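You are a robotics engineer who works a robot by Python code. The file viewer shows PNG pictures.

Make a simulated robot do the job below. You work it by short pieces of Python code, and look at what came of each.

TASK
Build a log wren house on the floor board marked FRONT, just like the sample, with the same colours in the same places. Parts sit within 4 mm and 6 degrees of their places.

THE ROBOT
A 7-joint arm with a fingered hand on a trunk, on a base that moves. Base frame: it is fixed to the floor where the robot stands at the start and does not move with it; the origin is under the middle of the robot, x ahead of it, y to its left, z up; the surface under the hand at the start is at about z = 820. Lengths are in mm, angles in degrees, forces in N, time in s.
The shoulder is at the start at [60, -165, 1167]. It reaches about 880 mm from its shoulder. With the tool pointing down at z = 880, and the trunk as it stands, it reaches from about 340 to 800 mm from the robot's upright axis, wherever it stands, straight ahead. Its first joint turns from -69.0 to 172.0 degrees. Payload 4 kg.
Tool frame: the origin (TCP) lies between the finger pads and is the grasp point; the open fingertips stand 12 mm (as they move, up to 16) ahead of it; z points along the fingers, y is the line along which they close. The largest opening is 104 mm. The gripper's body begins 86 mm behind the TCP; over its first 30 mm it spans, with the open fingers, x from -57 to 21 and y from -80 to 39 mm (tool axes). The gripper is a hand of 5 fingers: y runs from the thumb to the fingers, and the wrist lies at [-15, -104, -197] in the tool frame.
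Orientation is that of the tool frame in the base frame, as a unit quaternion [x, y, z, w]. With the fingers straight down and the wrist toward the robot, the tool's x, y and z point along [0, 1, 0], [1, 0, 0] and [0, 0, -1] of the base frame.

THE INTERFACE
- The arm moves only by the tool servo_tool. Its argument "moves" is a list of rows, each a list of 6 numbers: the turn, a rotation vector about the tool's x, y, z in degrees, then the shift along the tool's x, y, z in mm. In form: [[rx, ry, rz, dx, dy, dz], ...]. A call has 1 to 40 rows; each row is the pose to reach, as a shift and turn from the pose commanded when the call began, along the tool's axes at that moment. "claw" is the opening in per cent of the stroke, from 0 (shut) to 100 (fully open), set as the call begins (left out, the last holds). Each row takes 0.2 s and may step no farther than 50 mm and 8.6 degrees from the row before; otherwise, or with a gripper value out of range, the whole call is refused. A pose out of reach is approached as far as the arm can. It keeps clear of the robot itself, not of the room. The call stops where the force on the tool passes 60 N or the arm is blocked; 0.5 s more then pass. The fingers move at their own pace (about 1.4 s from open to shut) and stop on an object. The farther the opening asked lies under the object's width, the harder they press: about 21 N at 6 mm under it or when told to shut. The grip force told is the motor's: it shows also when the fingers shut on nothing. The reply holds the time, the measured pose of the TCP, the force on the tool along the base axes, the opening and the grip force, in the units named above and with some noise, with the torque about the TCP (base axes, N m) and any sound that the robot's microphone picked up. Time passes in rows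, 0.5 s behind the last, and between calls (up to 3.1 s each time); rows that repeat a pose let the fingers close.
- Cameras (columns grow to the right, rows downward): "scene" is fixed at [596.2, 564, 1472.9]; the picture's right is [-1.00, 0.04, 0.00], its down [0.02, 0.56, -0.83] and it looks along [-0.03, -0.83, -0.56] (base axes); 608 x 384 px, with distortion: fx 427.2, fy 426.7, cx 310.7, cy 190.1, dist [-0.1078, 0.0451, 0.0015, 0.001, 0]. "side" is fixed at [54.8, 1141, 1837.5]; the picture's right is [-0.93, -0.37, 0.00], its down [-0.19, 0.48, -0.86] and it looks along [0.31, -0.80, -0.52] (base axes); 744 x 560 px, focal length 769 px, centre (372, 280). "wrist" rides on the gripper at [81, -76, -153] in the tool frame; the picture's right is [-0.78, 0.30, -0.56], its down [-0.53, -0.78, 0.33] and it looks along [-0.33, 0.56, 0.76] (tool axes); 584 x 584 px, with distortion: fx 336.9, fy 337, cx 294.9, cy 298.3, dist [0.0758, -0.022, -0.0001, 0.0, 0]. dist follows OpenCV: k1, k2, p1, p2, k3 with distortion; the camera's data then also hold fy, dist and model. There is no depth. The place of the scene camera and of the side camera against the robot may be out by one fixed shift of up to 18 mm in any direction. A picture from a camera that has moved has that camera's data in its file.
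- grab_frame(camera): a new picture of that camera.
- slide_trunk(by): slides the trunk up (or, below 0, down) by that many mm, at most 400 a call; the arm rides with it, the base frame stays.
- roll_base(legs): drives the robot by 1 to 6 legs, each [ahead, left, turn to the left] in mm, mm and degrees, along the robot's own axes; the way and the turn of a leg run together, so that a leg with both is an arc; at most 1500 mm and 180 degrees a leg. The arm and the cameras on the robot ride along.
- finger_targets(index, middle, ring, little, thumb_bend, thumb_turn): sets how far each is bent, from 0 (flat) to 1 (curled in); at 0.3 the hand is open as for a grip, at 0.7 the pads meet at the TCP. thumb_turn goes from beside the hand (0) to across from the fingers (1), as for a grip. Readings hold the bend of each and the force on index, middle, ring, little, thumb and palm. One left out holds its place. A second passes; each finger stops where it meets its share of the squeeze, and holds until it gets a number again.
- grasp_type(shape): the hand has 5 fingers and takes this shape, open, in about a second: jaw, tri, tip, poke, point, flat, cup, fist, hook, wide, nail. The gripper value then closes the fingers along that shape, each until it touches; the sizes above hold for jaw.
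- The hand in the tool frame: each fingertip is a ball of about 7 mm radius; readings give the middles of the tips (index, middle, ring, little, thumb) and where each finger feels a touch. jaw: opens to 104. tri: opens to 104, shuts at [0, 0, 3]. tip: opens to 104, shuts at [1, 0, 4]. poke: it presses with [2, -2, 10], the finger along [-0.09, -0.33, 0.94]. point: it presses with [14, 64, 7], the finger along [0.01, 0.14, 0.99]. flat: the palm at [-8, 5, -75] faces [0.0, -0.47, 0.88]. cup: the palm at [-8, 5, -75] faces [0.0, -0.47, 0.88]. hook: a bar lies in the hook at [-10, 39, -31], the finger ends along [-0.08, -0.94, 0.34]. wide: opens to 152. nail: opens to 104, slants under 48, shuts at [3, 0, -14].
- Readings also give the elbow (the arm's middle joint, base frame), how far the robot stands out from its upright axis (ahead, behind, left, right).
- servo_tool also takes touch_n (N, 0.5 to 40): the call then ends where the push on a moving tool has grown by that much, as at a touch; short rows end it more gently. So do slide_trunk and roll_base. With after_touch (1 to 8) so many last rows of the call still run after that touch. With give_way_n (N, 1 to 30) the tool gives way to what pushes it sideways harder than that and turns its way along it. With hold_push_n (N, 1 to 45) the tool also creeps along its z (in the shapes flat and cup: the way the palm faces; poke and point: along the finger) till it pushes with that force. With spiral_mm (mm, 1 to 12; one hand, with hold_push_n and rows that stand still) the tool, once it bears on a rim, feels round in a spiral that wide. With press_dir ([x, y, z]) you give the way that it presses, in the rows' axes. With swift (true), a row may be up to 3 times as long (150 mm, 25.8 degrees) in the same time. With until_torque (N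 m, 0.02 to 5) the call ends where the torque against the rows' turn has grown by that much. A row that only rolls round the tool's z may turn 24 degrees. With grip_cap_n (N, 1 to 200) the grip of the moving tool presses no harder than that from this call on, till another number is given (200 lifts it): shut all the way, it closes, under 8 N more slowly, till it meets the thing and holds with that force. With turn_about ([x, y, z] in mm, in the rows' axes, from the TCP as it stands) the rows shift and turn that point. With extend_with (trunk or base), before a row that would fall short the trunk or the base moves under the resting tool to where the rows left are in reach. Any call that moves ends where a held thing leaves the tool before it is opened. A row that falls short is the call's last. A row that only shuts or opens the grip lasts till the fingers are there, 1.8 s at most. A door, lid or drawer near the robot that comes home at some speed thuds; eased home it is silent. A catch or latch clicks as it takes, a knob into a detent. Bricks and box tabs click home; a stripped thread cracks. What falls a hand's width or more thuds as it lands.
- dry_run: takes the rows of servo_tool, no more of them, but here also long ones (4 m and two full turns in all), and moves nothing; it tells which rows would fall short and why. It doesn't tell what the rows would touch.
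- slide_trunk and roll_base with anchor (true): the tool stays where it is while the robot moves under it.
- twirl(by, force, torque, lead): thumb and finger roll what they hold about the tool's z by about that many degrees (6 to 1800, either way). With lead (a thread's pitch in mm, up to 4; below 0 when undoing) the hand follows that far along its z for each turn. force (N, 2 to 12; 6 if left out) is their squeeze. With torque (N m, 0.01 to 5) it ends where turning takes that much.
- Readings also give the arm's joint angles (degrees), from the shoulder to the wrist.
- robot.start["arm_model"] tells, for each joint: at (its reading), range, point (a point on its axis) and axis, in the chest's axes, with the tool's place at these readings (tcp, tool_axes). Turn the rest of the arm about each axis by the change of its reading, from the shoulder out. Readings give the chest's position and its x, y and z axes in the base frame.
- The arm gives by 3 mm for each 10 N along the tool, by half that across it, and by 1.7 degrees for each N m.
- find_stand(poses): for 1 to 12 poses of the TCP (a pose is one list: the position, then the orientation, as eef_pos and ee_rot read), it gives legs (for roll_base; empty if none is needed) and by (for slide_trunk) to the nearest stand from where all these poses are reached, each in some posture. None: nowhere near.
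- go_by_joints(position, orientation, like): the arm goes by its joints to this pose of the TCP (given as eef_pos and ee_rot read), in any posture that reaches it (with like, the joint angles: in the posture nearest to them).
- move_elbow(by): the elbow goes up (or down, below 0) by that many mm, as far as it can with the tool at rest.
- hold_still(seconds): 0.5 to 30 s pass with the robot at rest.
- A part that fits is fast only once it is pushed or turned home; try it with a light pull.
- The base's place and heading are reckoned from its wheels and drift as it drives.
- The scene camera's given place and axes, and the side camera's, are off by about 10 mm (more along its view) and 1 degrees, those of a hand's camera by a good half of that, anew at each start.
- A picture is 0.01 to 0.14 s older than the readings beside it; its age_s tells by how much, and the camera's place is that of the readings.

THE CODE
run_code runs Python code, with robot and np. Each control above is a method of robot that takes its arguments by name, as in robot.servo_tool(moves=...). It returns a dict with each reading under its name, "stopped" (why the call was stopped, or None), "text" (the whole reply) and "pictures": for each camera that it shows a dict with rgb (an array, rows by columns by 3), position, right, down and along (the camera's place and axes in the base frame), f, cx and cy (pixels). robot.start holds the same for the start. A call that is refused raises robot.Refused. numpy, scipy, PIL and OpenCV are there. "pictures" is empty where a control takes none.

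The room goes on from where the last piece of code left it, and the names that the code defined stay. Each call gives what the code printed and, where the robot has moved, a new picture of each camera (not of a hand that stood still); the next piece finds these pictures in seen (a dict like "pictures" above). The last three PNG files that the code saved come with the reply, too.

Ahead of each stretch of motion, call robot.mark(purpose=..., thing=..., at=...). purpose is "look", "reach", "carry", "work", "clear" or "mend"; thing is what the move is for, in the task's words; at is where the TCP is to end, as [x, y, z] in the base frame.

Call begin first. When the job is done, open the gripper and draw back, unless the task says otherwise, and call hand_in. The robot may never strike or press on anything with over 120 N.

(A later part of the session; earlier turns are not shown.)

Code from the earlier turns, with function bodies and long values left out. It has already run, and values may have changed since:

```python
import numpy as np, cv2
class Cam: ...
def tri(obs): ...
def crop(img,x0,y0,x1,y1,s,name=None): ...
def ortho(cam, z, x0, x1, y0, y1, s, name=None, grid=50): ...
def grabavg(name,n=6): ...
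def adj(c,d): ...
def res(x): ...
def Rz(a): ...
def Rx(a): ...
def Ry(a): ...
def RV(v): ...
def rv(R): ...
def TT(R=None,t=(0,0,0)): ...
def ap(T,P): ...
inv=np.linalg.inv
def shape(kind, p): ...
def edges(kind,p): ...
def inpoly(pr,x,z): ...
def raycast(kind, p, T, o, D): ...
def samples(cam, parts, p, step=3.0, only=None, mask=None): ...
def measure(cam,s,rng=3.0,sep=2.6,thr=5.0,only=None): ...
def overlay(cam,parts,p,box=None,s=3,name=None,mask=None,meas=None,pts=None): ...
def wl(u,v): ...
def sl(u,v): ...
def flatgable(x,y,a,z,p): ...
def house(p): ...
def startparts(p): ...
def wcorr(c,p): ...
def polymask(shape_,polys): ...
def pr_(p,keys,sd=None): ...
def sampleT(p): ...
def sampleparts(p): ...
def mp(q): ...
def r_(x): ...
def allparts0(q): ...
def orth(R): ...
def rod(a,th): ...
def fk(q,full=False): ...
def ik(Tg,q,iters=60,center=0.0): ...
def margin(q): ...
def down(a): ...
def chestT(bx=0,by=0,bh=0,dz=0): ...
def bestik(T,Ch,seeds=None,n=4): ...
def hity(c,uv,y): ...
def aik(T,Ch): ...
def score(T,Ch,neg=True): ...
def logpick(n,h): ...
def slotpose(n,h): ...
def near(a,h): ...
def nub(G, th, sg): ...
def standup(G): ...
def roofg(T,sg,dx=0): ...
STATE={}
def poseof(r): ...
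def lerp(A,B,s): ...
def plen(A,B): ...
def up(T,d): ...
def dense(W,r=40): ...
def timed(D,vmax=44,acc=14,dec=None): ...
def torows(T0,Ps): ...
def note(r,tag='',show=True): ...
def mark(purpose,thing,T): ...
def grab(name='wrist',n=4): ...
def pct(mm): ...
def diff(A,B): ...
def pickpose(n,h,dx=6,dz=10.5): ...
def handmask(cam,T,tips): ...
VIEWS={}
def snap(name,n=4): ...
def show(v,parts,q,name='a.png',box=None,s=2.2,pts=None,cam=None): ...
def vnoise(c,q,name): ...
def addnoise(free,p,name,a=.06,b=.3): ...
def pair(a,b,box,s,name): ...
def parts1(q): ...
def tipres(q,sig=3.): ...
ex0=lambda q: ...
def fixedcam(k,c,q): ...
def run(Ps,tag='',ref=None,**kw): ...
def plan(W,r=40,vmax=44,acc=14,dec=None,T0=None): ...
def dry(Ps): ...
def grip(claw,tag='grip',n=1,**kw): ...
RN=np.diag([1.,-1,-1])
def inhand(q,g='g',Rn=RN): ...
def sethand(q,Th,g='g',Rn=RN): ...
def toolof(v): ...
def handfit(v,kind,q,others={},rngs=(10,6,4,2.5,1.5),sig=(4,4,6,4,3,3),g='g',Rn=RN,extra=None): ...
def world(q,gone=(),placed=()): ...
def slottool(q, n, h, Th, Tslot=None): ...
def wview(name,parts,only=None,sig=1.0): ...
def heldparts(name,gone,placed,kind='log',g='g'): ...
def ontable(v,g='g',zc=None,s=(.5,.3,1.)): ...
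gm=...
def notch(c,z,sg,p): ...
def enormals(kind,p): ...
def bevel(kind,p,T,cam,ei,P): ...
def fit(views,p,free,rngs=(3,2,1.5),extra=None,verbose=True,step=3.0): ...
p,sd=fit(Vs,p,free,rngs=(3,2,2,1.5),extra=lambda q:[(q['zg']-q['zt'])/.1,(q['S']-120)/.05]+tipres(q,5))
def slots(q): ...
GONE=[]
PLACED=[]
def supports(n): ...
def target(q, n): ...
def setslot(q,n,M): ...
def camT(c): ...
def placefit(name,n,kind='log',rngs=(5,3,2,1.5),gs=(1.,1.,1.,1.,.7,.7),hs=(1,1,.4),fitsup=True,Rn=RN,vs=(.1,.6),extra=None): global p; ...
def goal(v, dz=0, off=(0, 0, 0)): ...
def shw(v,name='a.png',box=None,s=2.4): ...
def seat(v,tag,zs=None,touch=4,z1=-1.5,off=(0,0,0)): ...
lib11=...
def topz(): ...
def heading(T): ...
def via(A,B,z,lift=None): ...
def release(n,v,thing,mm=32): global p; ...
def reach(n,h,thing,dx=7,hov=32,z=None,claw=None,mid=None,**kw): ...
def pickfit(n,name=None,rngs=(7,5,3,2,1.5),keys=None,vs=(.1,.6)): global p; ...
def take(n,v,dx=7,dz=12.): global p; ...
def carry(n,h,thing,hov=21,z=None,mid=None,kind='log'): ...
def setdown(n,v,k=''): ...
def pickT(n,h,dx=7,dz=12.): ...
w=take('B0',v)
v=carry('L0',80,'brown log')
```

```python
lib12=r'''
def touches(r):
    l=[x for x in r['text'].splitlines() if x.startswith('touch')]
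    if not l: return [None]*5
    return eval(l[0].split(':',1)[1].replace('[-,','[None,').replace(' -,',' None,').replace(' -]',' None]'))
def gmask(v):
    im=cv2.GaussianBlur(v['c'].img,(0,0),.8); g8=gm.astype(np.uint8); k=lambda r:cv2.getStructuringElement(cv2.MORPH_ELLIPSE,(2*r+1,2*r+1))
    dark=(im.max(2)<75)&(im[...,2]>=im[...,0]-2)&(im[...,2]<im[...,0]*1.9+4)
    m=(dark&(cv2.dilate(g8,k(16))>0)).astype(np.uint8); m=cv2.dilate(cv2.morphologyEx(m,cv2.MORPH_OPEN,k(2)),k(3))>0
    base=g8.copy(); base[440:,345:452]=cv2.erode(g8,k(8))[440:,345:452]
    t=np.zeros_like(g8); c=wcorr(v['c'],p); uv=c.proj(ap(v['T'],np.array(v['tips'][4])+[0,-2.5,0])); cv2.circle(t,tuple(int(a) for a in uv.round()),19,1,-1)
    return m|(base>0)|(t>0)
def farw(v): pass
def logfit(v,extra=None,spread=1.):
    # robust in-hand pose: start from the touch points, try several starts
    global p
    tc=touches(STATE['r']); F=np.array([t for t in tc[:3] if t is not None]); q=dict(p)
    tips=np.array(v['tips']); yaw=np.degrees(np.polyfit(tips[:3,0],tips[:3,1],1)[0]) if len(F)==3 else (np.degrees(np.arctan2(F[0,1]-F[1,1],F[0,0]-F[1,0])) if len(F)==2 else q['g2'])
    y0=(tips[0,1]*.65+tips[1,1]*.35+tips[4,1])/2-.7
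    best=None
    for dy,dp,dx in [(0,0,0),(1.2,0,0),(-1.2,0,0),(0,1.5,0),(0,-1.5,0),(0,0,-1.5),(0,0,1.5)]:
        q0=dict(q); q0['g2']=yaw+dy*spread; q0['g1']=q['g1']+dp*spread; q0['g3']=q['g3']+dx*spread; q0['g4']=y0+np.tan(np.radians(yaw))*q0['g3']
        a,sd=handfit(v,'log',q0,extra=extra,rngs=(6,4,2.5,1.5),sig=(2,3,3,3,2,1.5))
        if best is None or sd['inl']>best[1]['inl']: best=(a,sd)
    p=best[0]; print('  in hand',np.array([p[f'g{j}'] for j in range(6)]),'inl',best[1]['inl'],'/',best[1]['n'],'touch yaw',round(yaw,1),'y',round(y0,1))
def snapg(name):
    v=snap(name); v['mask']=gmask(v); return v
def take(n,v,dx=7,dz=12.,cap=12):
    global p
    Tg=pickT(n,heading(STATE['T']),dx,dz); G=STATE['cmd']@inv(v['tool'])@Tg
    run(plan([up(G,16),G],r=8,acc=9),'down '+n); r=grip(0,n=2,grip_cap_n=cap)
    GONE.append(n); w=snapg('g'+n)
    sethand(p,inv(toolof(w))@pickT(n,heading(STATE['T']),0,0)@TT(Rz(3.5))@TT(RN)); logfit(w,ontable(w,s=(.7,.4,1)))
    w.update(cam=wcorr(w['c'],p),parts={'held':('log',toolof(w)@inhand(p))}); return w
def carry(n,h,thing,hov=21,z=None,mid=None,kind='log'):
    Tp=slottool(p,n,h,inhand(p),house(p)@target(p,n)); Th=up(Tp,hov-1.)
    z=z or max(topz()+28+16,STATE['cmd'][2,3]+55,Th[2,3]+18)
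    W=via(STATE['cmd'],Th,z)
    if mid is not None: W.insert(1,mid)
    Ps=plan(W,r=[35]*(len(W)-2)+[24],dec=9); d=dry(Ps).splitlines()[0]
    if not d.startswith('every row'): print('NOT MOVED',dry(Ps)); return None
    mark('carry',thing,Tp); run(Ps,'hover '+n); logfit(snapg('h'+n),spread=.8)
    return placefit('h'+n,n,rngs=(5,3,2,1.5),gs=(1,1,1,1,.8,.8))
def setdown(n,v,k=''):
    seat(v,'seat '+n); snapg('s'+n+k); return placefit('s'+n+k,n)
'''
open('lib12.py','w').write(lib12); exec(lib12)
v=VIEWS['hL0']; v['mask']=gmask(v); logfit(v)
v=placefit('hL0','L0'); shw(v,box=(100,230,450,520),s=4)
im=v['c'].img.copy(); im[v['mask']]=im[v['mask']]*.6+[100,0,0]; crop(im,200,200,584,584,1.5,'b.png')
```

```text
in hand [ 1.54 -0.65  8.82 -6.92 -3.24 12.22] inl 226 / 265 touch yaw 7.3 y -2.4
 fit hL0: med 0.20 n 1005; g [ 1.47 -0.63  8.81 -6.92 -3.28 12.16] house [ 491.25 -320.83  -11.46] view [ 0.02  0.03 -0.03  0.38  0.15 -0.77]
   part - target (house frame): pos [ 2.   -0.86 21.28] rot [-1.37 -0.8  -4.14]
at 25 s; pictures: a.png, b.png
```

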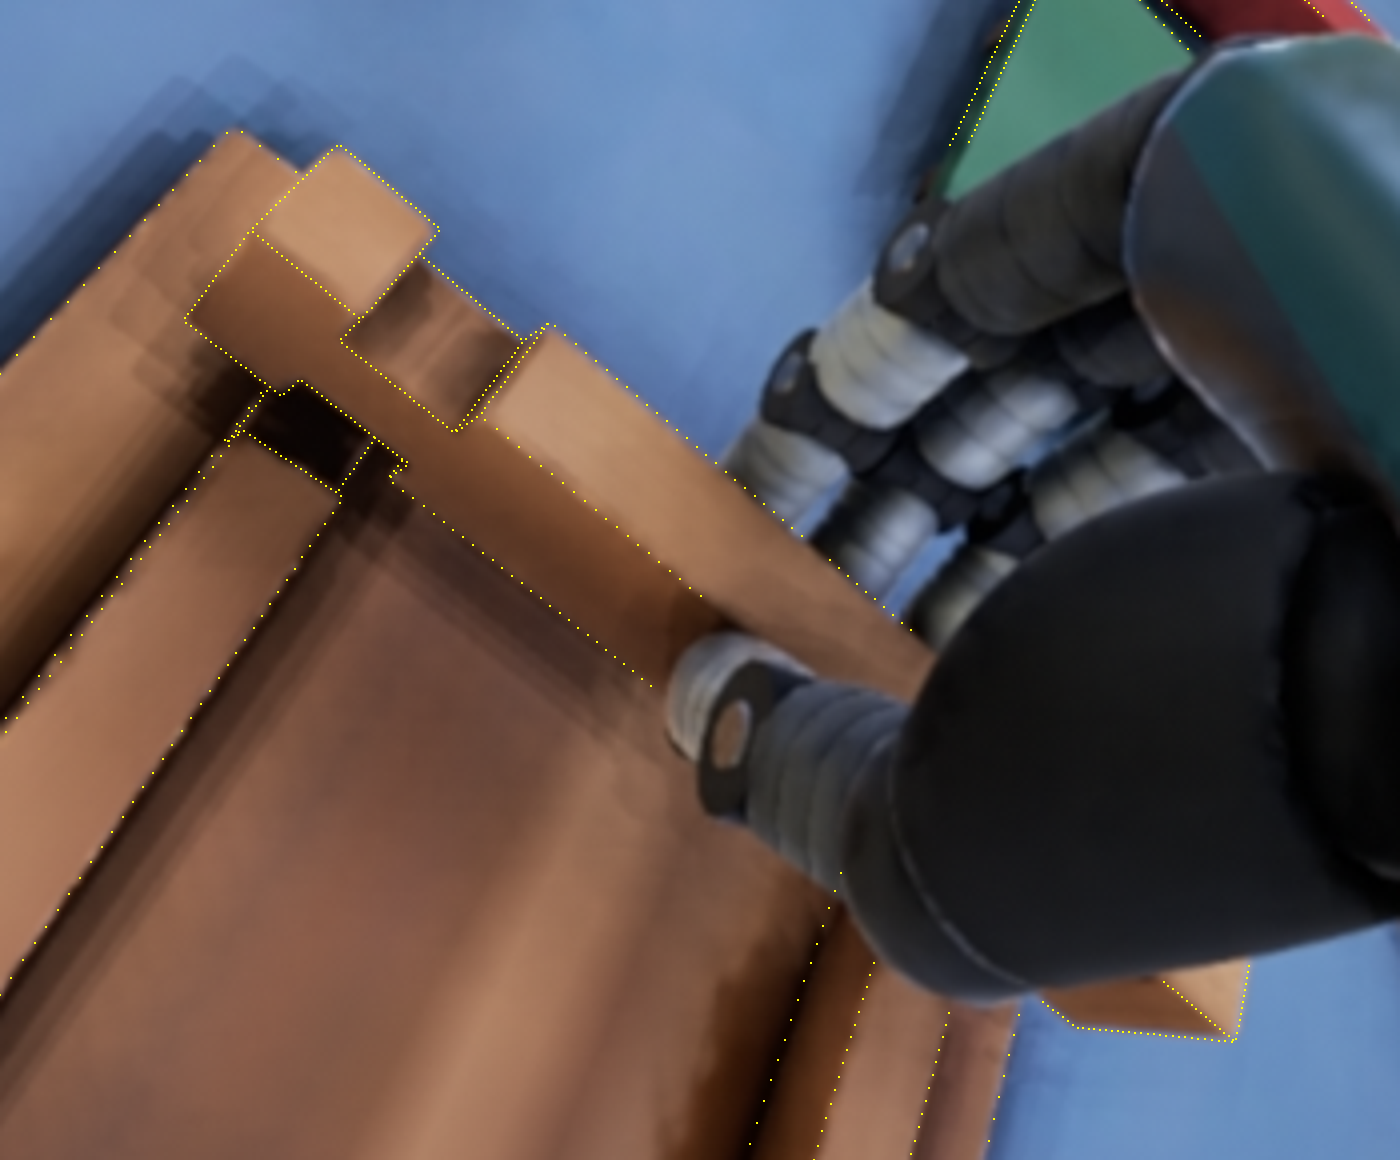

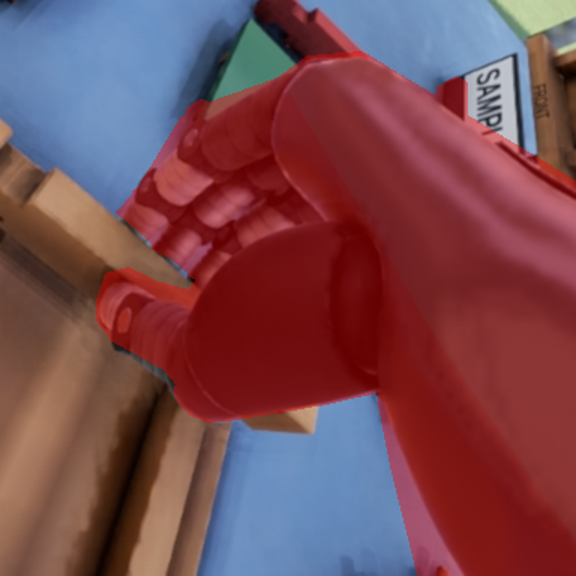

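```python
def err(v):
    e=v['M'][:3,3]-v['Tt'][:3,3]; a=rv(v['M'][:3,:3]@v['Tt'][:3,:3].T); return e,a
def align(n,v,dz=17.5,k=''):
    run(plan([goal(v,dz)],acc=8),'align '+n); snapg('a'+n+k); return placefit('a'+n+k,n)
def place(n,v,tol=(2.2,1.2)):
    e,a=err(v)
    if np.hypot(*e[:2])>tol[0] or abs(a[2])>tol[1] or e[2]>24: v=align(n,v)
    v=setdown(n,v); e,a=err(v); v['seated']=abs(e[2])<1.8 and max(abs(a))<2.5; print('SEATED' if v['seated'] else 'NOT SEATED'); return v
v=place('L0',v); shw(v,box=(40,170,450,584),s=3)
```

```text
[align L0] t=26.6 pos=[495.5, -257.7, 880.4] F=[0.4, -0.1, -0.8] gap=11.4 grip=11.8 ff=[5.4, 4.6, 1.2, 0.1, 11.2, 0.1] q=[78, 67, -89, 90, 123, -66, -76] stop=None
     ['touch: [[5.9, 7.5, 3.5], [-11.1, 3.9, 3.9], [-26.6, 2.6, 0.0], -, [-1.2, -9.8, 3.2]]', "joints allow a turn about the tool's z of: [210.0, -120.0]"]
     meas-cmd [0.62 1.45 1.42] [ 0.12 -0.15 -0.19]
 fit aL0: med 0.20 n 891; g [ 1.79 -0.13  8.08 -7.01 -3.13 12.28] house [ 491.36 -320.49  -11.42] view [ 0.02  0.04 -0.06  0.15  0.27 -0.06]
   part - target (house frame): pos [-0.19  0.07 17.92] rot [0.06 0.25 0.83]
[seat L0] t=28.0 pos=[496.5, -258.2, 862.5] F=[-0.8, -0.5, 2.9] gap=11.5 grip=12.1 ff=[5.3, 4.6, 1.4, 0.0, 11.8, 0.0] q=[76, 67, -89, 89, 123, -64, -76] stop=None
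     ['touch: [[6.6, 7.4, 3.1], [-10.4, 4.2, 4.3], [-26.6, 2.1, 0.3], -, [-1.7, -11.0, 4.0]]', "joints allow a turn about the tool's z of: [210.0, -120.0]"]
     meas-cmd [1.43 1.   2.97] [-0.24  0.11 -0.05]
 fit sL0: med 0.23 n 976; g [ 0.99 -0.52  8.19 -7.03 -3.25 11.92] house [ 491.42 -320.44  -11.41] view [ 0.1   0.08 -0.11  0.56  0.25 -1.13]
   part - target (house frame): pos [ 0.27 -0.26  0.8 ] rot [ 0.43 -0.08 -0.05]
SEATED
at 28 s; pictures: scene, wrist, side, a.png
```

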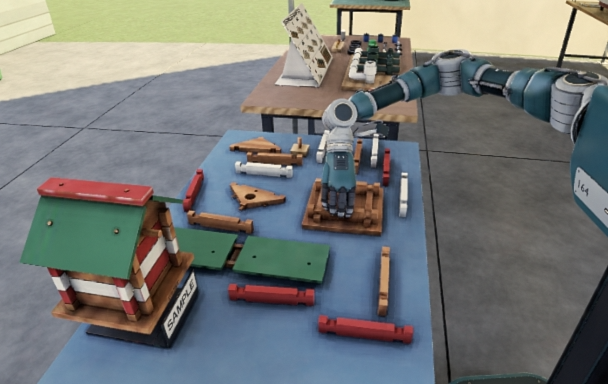

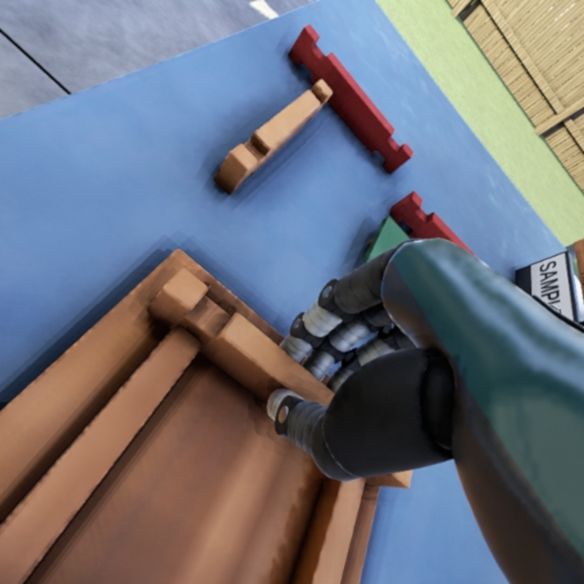

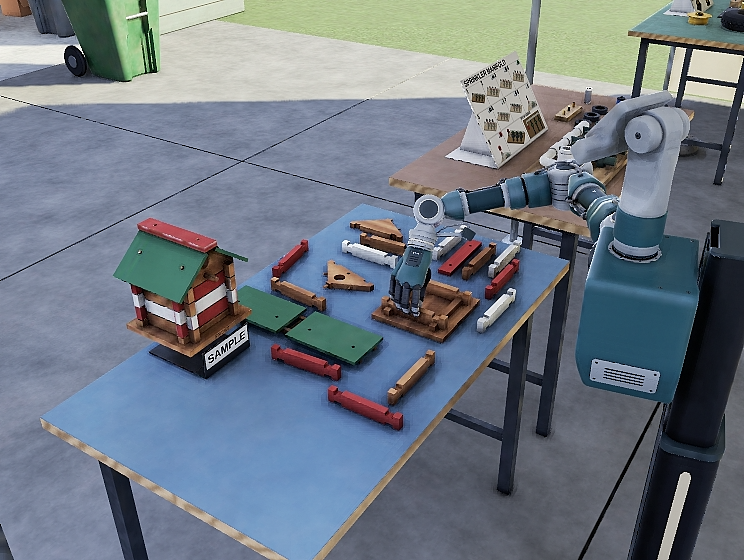

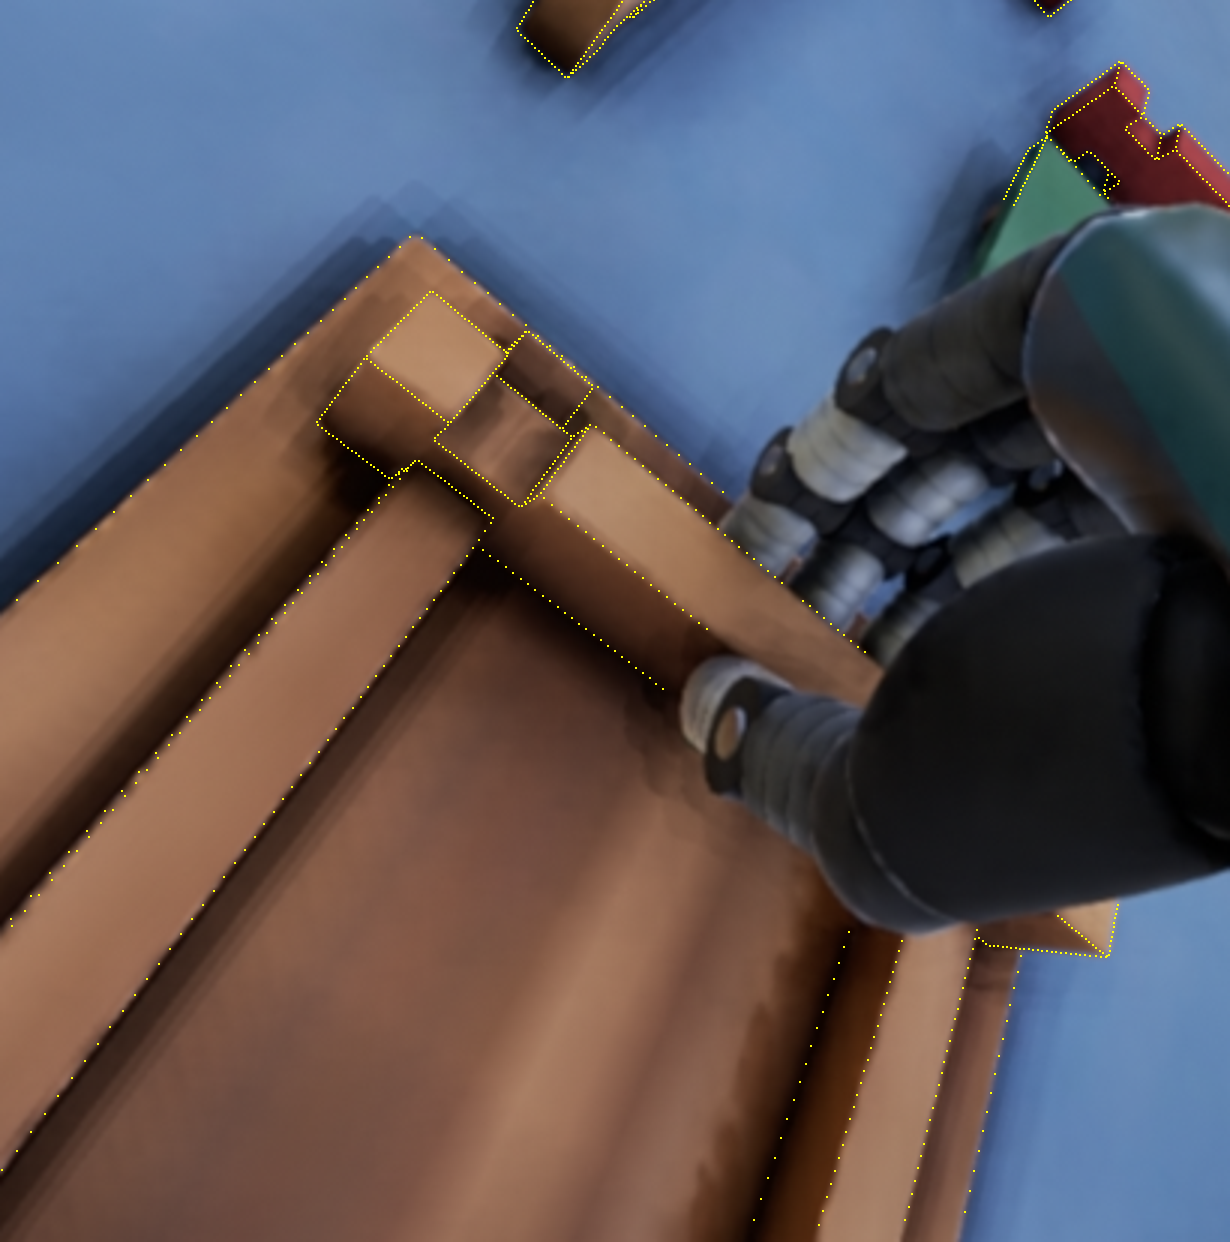

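```python
release('L0',v,'brown log')
v=reach('R0',78,'red log')
if v and v['ok']:
    shw(v,'b.png',s=1.6)
    w=take('R0',v)
    v=carry('K0',-12,'red log')
    if v: shw(v,box=(0,100,460,584),s=3)
elif v: shw(v)
```

```text
[open] t=29.4 pos=[496.4, -257.6, 859.6] F=[0.8, -0.4, -0.7] gap=31.2 grip=0.1 ff=[0.0, 0.1, 0.0, 0.0, 0.1, 0.0] q=[76, 67, -89, 89, 122, -64, -77] stop=None
     ['mean force: [-0.33, -0.11, 0.94]', "joints allow a turn about the tool's z of: [210.0, -120.0]"]
     meas-cmd [1.33 1.6  0.07] [-0.24  0.23 -0.05]
[hover R0] t=32.2 pos=[489.6, 70.4, 879.3] F=[-0.2, 0.4, -0.7] gap=31.2 grip=0.1 ff=[0.2, 0.0, 0.0, 0.0, 0.0, 0.0] q=[84, 31, -97, 100, 92, -45, -16] stop=None
     ["joints allow a turn about the tool's z of: [170.0, -160.0]"]
     meas-cmd [ 1.92  0.68 -0.19] [-0.12 -0.11 -0.11]
 fit hR0: med 0.24; R0 moved by [-0.22  0.88  0.04] inliers 212 / 222 house [ 491.42 -320.44  -11.41] view [ 0.02 -0.11 -0.12  1.36  0.33  0.29]
[down R0] t=33.5 pos=[486.7, 69.4, 847.0] F=[-0.3, -0.2, 0.1] gap=31.2 grip=0.1 ff=[0.1, 0.1, 0.0, 0.1, 0.0, 0.0] q=[81, 30, -99, 99, 90, -42, -17] stop=None
     ["joints allow a turn about the tool's z of: [170.0, -160.0]"]
     meas-cmd [ 1.93 -0.49  1.78] [-0.06  0.05 -0.23]
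[grip] t=35.0 pos=[486.8, 69.4, 847.2] F=[0.1, -0.5, -0.1] gap=10.9 grip=12.2 ff=[6.3, 3.2, 1.6, 0.1, 11.2, 0.0] q=[81, 30, -99, 99, 90, -42, -17] stop=None
     ['mean force: [0.02, -0.14, 0.2]', 'touch: [[6.9, 7.5, 4.3], [-9.5, 5.1, 4.3], [-27.7, 2.8, 1.1], -, [0.0, -9.5, 2.6]]', "joints allow a turn about the tool's z of: [170.0, -160.0]"]
     meas-cmd [ 2.03 -0.49  1.98] [-0.06  0.05 -0.23]
  in hand [ 0.11 -0.28  8.72 -5.94 -1.8  10.67] inl 236 / 254 touch yaw 9.4 y -1.5
[hover K0] t=38.9 pos=[552.8, -325.8, 897.9] F=[1.2, 0.3, -0.7] gap=10.0 grip=11.6 ff=[6.5, 4.1, 1.7, 0.1, 12.6, 0.0] q=[86, 74, -99, 107, 59, -50, 48] stop=None
     ['touch: [[6.2, 7.7, 4.0], [-8.9, 4.9, 3.6], [-26.9, 2.0, 0.1], -, [0.1, -10.3, 3.2]]', "joints allow a turn about the tool's z of: [140.0, -190.0]"]
     meas-cmd [0.36 0.99 1.98] [0.22 0.13 0.16]
  in hand [ 0.27 -0.81  8.91 -6.51 -2.27 11.13] inl 236 / 257 touch yaw 7.0 y -2.5
 fit hK0: med 0.16 n 1510; g [ 0.26 -0.82  8.92 -6.52 -2.26 11.17] house [ 490.8  -320.53  -11.39] view [ 0.05  0.06 -0.11  0.41 -0.35 -1.59]
   part - target (house frame): pos [ 0.31  0.81 20.07] rot [-0.31  0.37 -0.29]
at 39 s; pictures: scene, wrist, side, b.png, a.png
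```

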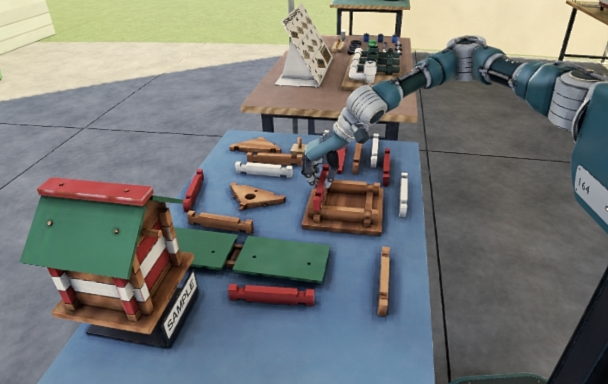

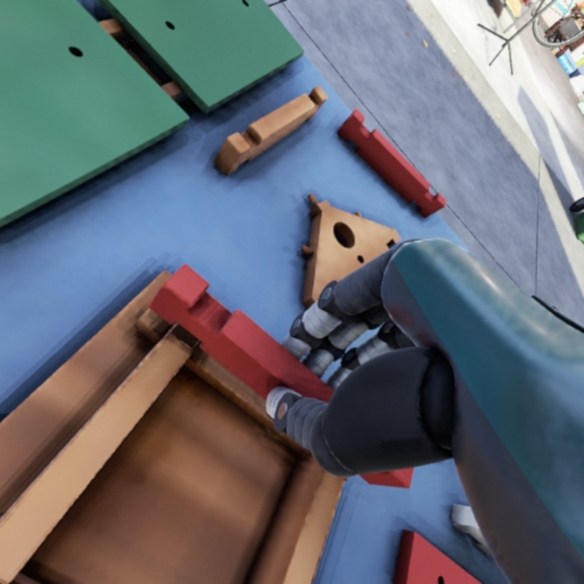

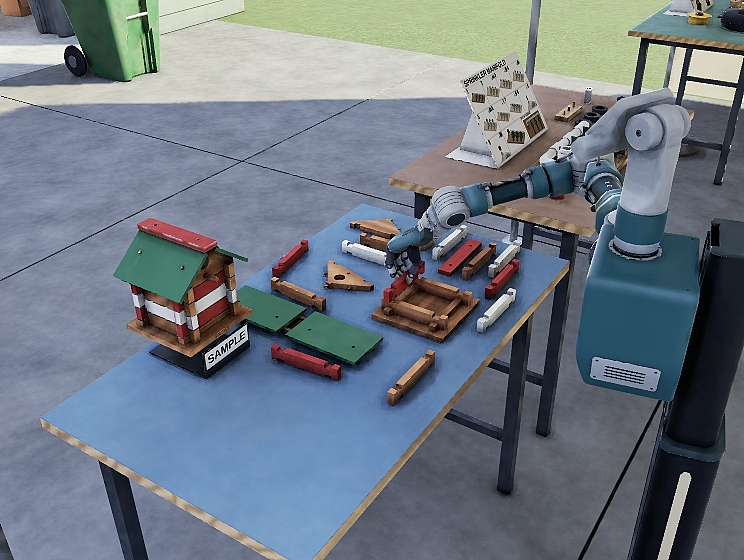

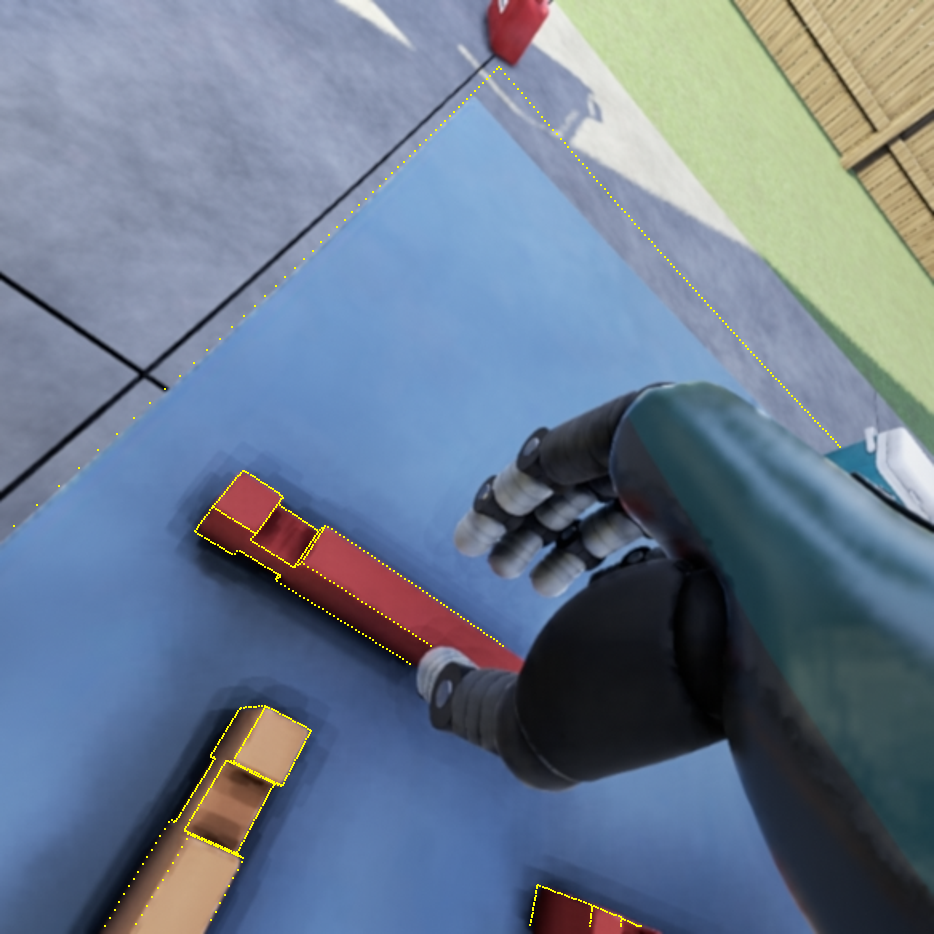

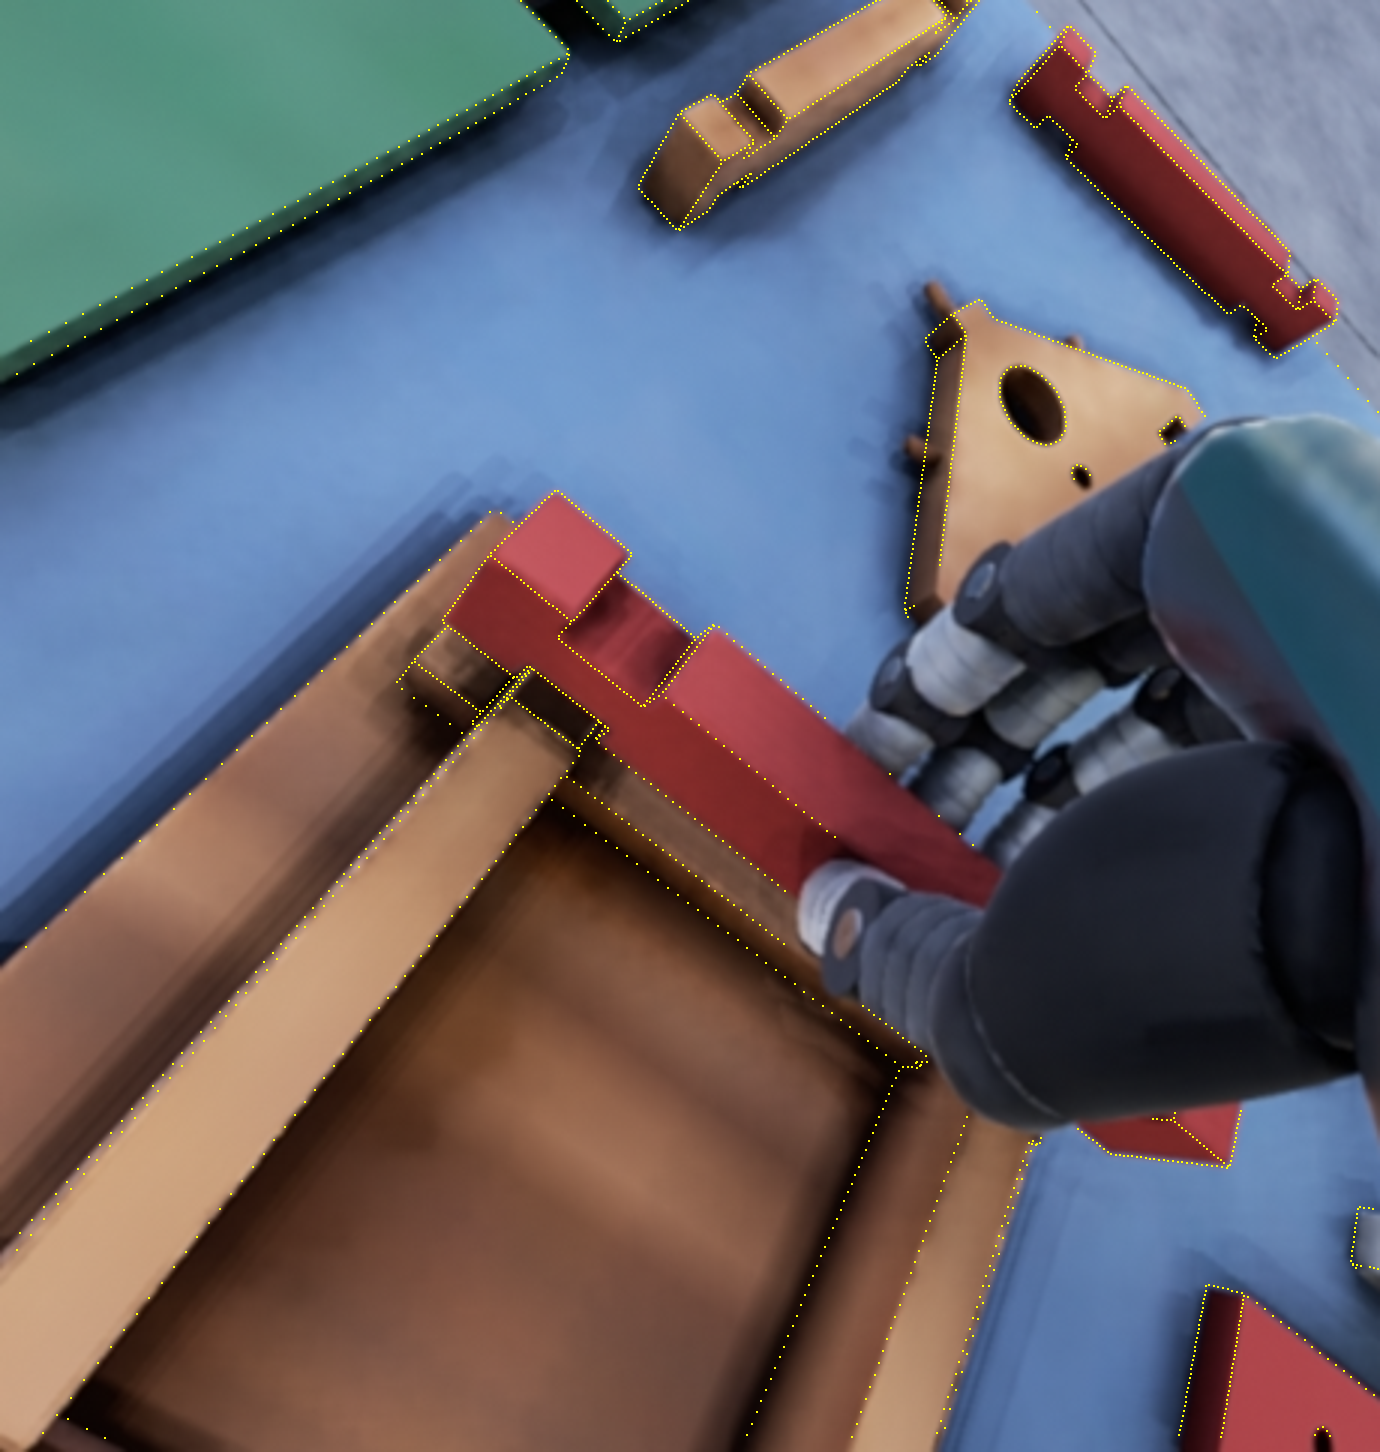

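```python
v=place('K0',v); shw(v,'b.png',box=(0,100,460,584),s=2.2)
if v['seated']:
    release('K0',v,'red log',30)
    v=reach('R2',-12,'red log',dx=12)
    if v: shw(v)
```

```text
[seat K0] t=40.6 pos=[552.8, -326.6, 876.5] F=[-0.6, 0.4, 2.7] gap=8.0 grip=11.8 ff=[6.8, 4.6, 0.9, 0.0, 12.5, 0.1] q=[84, 74, -99, 106, 56, -48, 50] stop=None
     ['touch: [[7.6, 7.4, 4.0], [-9.7, 5.3, 3.1], [-26.7, 2.0, 1.1], -, [-0.8, -10.2, 3.1]]', "joints allow a turn about the tool's z of: [140.0, -190.0]"]
     meas-cmd [0.87 1.06 2.11] [-0.02  0.06 -0.29]
 fit sK0: med 0.17 n 1359; g [-0.04 -0.98  8.35 -6.68 -2.6  11.04] house [ 490.54 -320.56  -11.39] view [ 0.05  0.03 -0.13  0.98  0.17 -0.55]
   part - target (house frame): pos [ 0.86 -0.28  0.48] rot [-0.3  -0.44  0.22]
SEATED
[open] t=42.2 pos=[554.3, -327.2, 874.9] F=[-0.2, -0.1, 0.4] gap=27.5 grip=0.0 ff=[0.0, 0.0, 0.0, 0.0, 0.1, 0.0] q=[84, 74, -99, 106, 56, -47, 50] stop=None
     ['mean force: [0.01, 0.09, 1.14]', "joints allow a turn about the tool's z of: [140.0, -190.0]"]
     meas-cmd [2.37 0.46 0.51] [-0.02  0.06 -0.13]
[hover R2] t=45.3 pos=[354.0, -490.4, 881.5] F=[0.3, -0.5, -0.2] gap=27.5 grip=0.0 ff=[0.0, 0.0, 0.0, 0.1, 0.0, 0.1] q=[87, 114, -104, 117, 72, -39, 18] stop=None
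     ["joints allow a turn about the tool's z of: [140.0, -180.0]"]
     meas-cmd [1.19 1.98 2.01] [ 0.07 -0.09 -0.02]
 fit hR2: med 0.22; R2 moved by [-0.02  0.31 -0.09] inliers 180 / 206 house [ 491.24 -320.25  -11.42] view [ 0.01 -0.03 -0.15  0.64 -0.07  0.24]
at 45 s; pictures: scene, wrist, side, b.png, a.png
```

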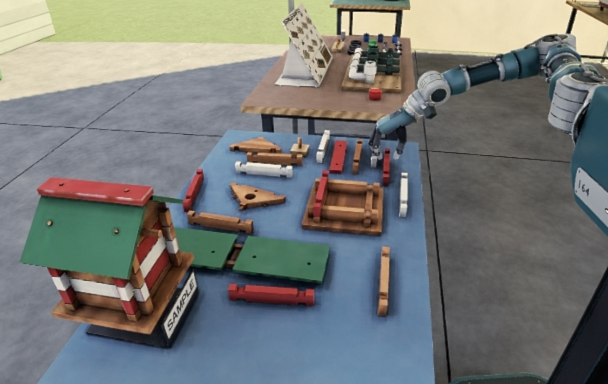

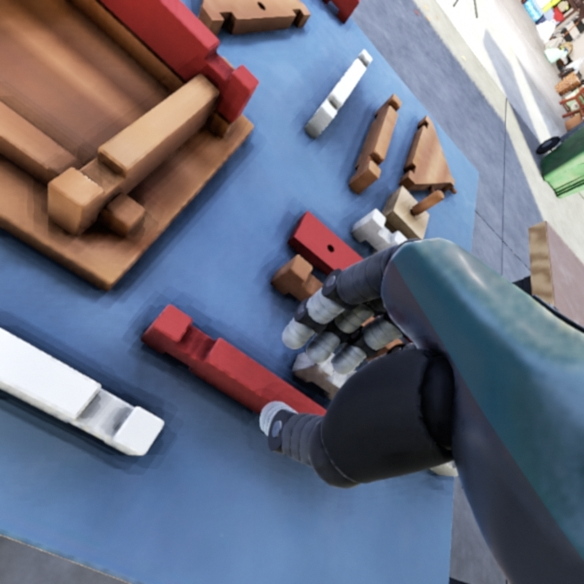

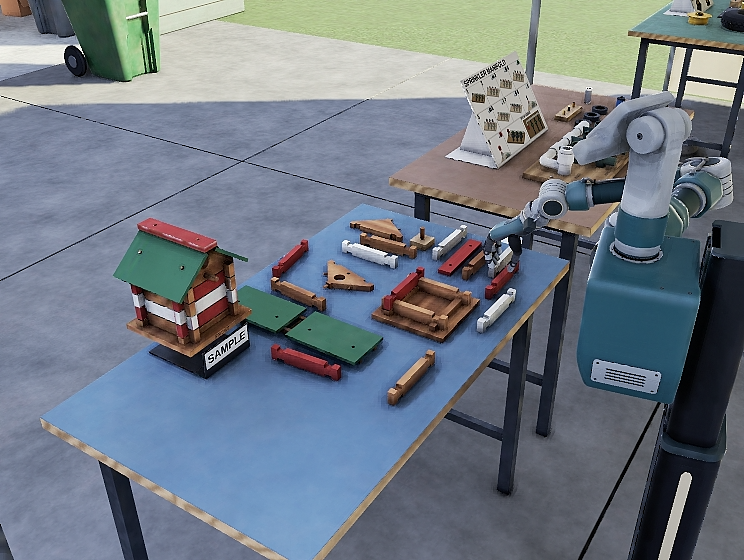

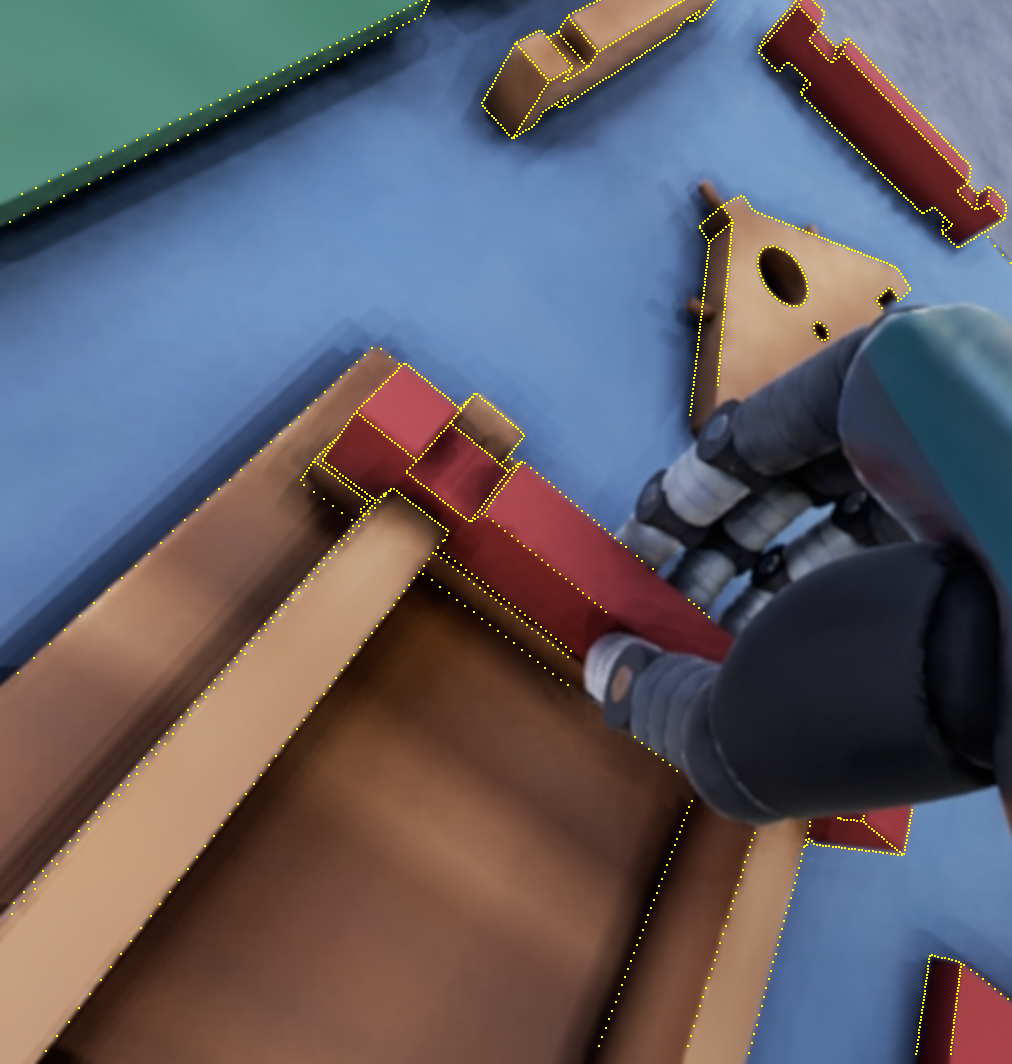

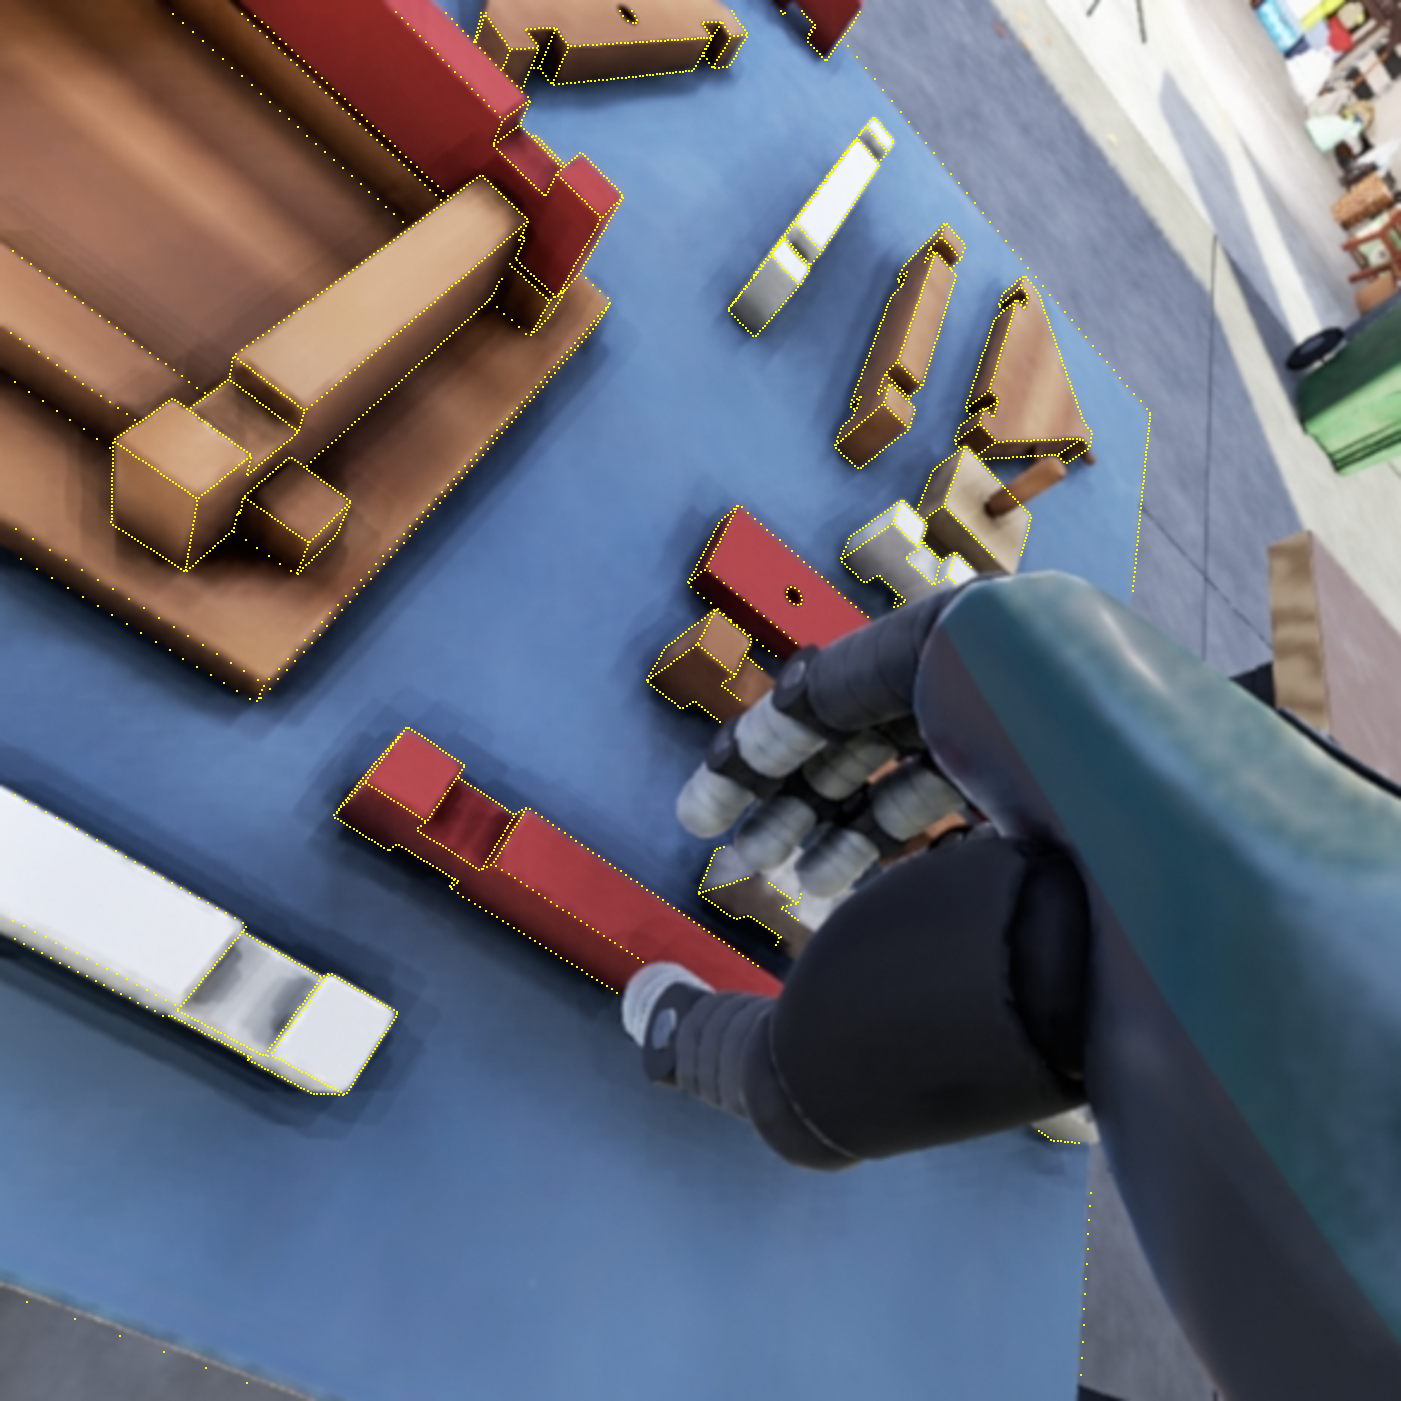

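```python
PRE=dict(a=0.,dy=-1.2)
def pickT(n,h,dx=7,dz=12.):
    a=p[n+'a']+90; a=a+180*round((h-a)/180)
    return TT(down(a),(p[n+'x'],p[n+'y'],p['zt']+15+dz))@TT(None,(dx,PRE['dy'],0))@TT(Rz(-PRE['a']))
def take(n,v,dx=7,dz=12.,cap=12):
    global p
    Tg=pickT(n,heading(STATE['T']),dx,dz); G=STATE['cmd']@inv(v['tool'])@Tg
    run(plan([up(G,16),G],r=8,acc=9),'down '+n); r=grip(0,n=2,grip_cap_n=cap)
    GONE.append(n); w=snapg('g'+n); a=p[n+'a']+90; a=a+180*round((heading(STATE['T'])-a)/180)
    sethand(p,inv(toolof(w))@TT(down(a),(p[n+'x'],p[n+'y'],p['zt']+15))@TT(RN)); logfit(w,ontable(w,s=(.7,.4,1)))
    w.update(cam=wcorr(w['c'],p),parts={'held':('log',toolof(w)@inhand(p))}); return w
w=take('R2',v,dx=13); PRE.update(a=1.,dy=0)
v=carry('F0',-12,'red log')
if v: shw(v,box=(0,0,584,584),s=2.4)
```

```text
[down R2] t=46.3 pos=[351.5, -491.1, 846.9] F=[-0.4, -0.5, 0.2] gap=27.5 grip=0.0 ff=[0.0, 0.1, 0.0, 0.0, 0.0, 0.0] q=[86, 112, -109, 116, 62, -35, 30] stop=None
     ["joints allow a turn about the tool's z of: [140.0, -10.0]"]
     meas-cmd [-0.01  1.9   0.2 ] [ 0.04 -0.05 -0.05]
[grip] t=47.8 pos=[351.7, -491.1, 846.9] F=[0.3, 0.2, 0.4] gap=12.5 grip=12.3 ff=[7.0, 2.3, 1.5, 0.1, 10.7, 0.0] q=[86, 112, -109, 116, 62, -35, 30] stop=None
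     ['mean force: [0.09, 0.22, 0.31]', 'touch: [[6.5, 9.4, 3.8], [-11.2, 7.1, 2.9], [-27.0, 6.1, -0.4], -, [0.3, -8.0, 3.6]]', "joints allow a turn about the tool's z of: [140.0, -10.0]"]
     meas-cmd [0.19 1.9  0.2 ] [-0.05 -0.13 -0.05]
  in hand [  1.07  -0.01   6.24 -12.65  -1.18  11.54] inl 235 / 278 touch yaw 5.0 y -0.7
[hover F0] t=50.4 pos=[435.9, -295.6, 898.1] F=[0.0, 0.5, 0.0] gap=11.8 grip=11.9 ff=[6.5, 1.9, 1.9, 0.0, 10.5, 0.0] q=[85, 88, -100, 132, 45, -58, 64] stop=None
     ['touch: [[5.9, 9.6, 4.2], [-10.0, 7.9, 3.8], [-27.0, 5.8, -1.1], -, [-0.8, -8.1, 2.7]]', "joints allow a turn about the tool's z of: [110.0, -220.0]"]
     meas-cmd [1.35 0.81 1.34] [-0.23 -0.06 -0.17]
  in hand [  1.89  -0.78   5.65 -12.9   -1.12  11.58] inl 193 / 243 touch yaw 2.9 y -0.6
 fit hF0: med 0.20 n 1801; g [  1.94  -0.82   5.67 -12.91  -1.1   11.63] house [ 493.63 -320.99  -11.5 ] view [ 0.07 -0.04 -0.12  1.49 -0.73 -0.06]
   part - target (house frame): pos [-0.81  1.41 20.34] rot [-0.85  0.77  0.22]
at 50 s; pictures: scene, wrist, side, a.png
```

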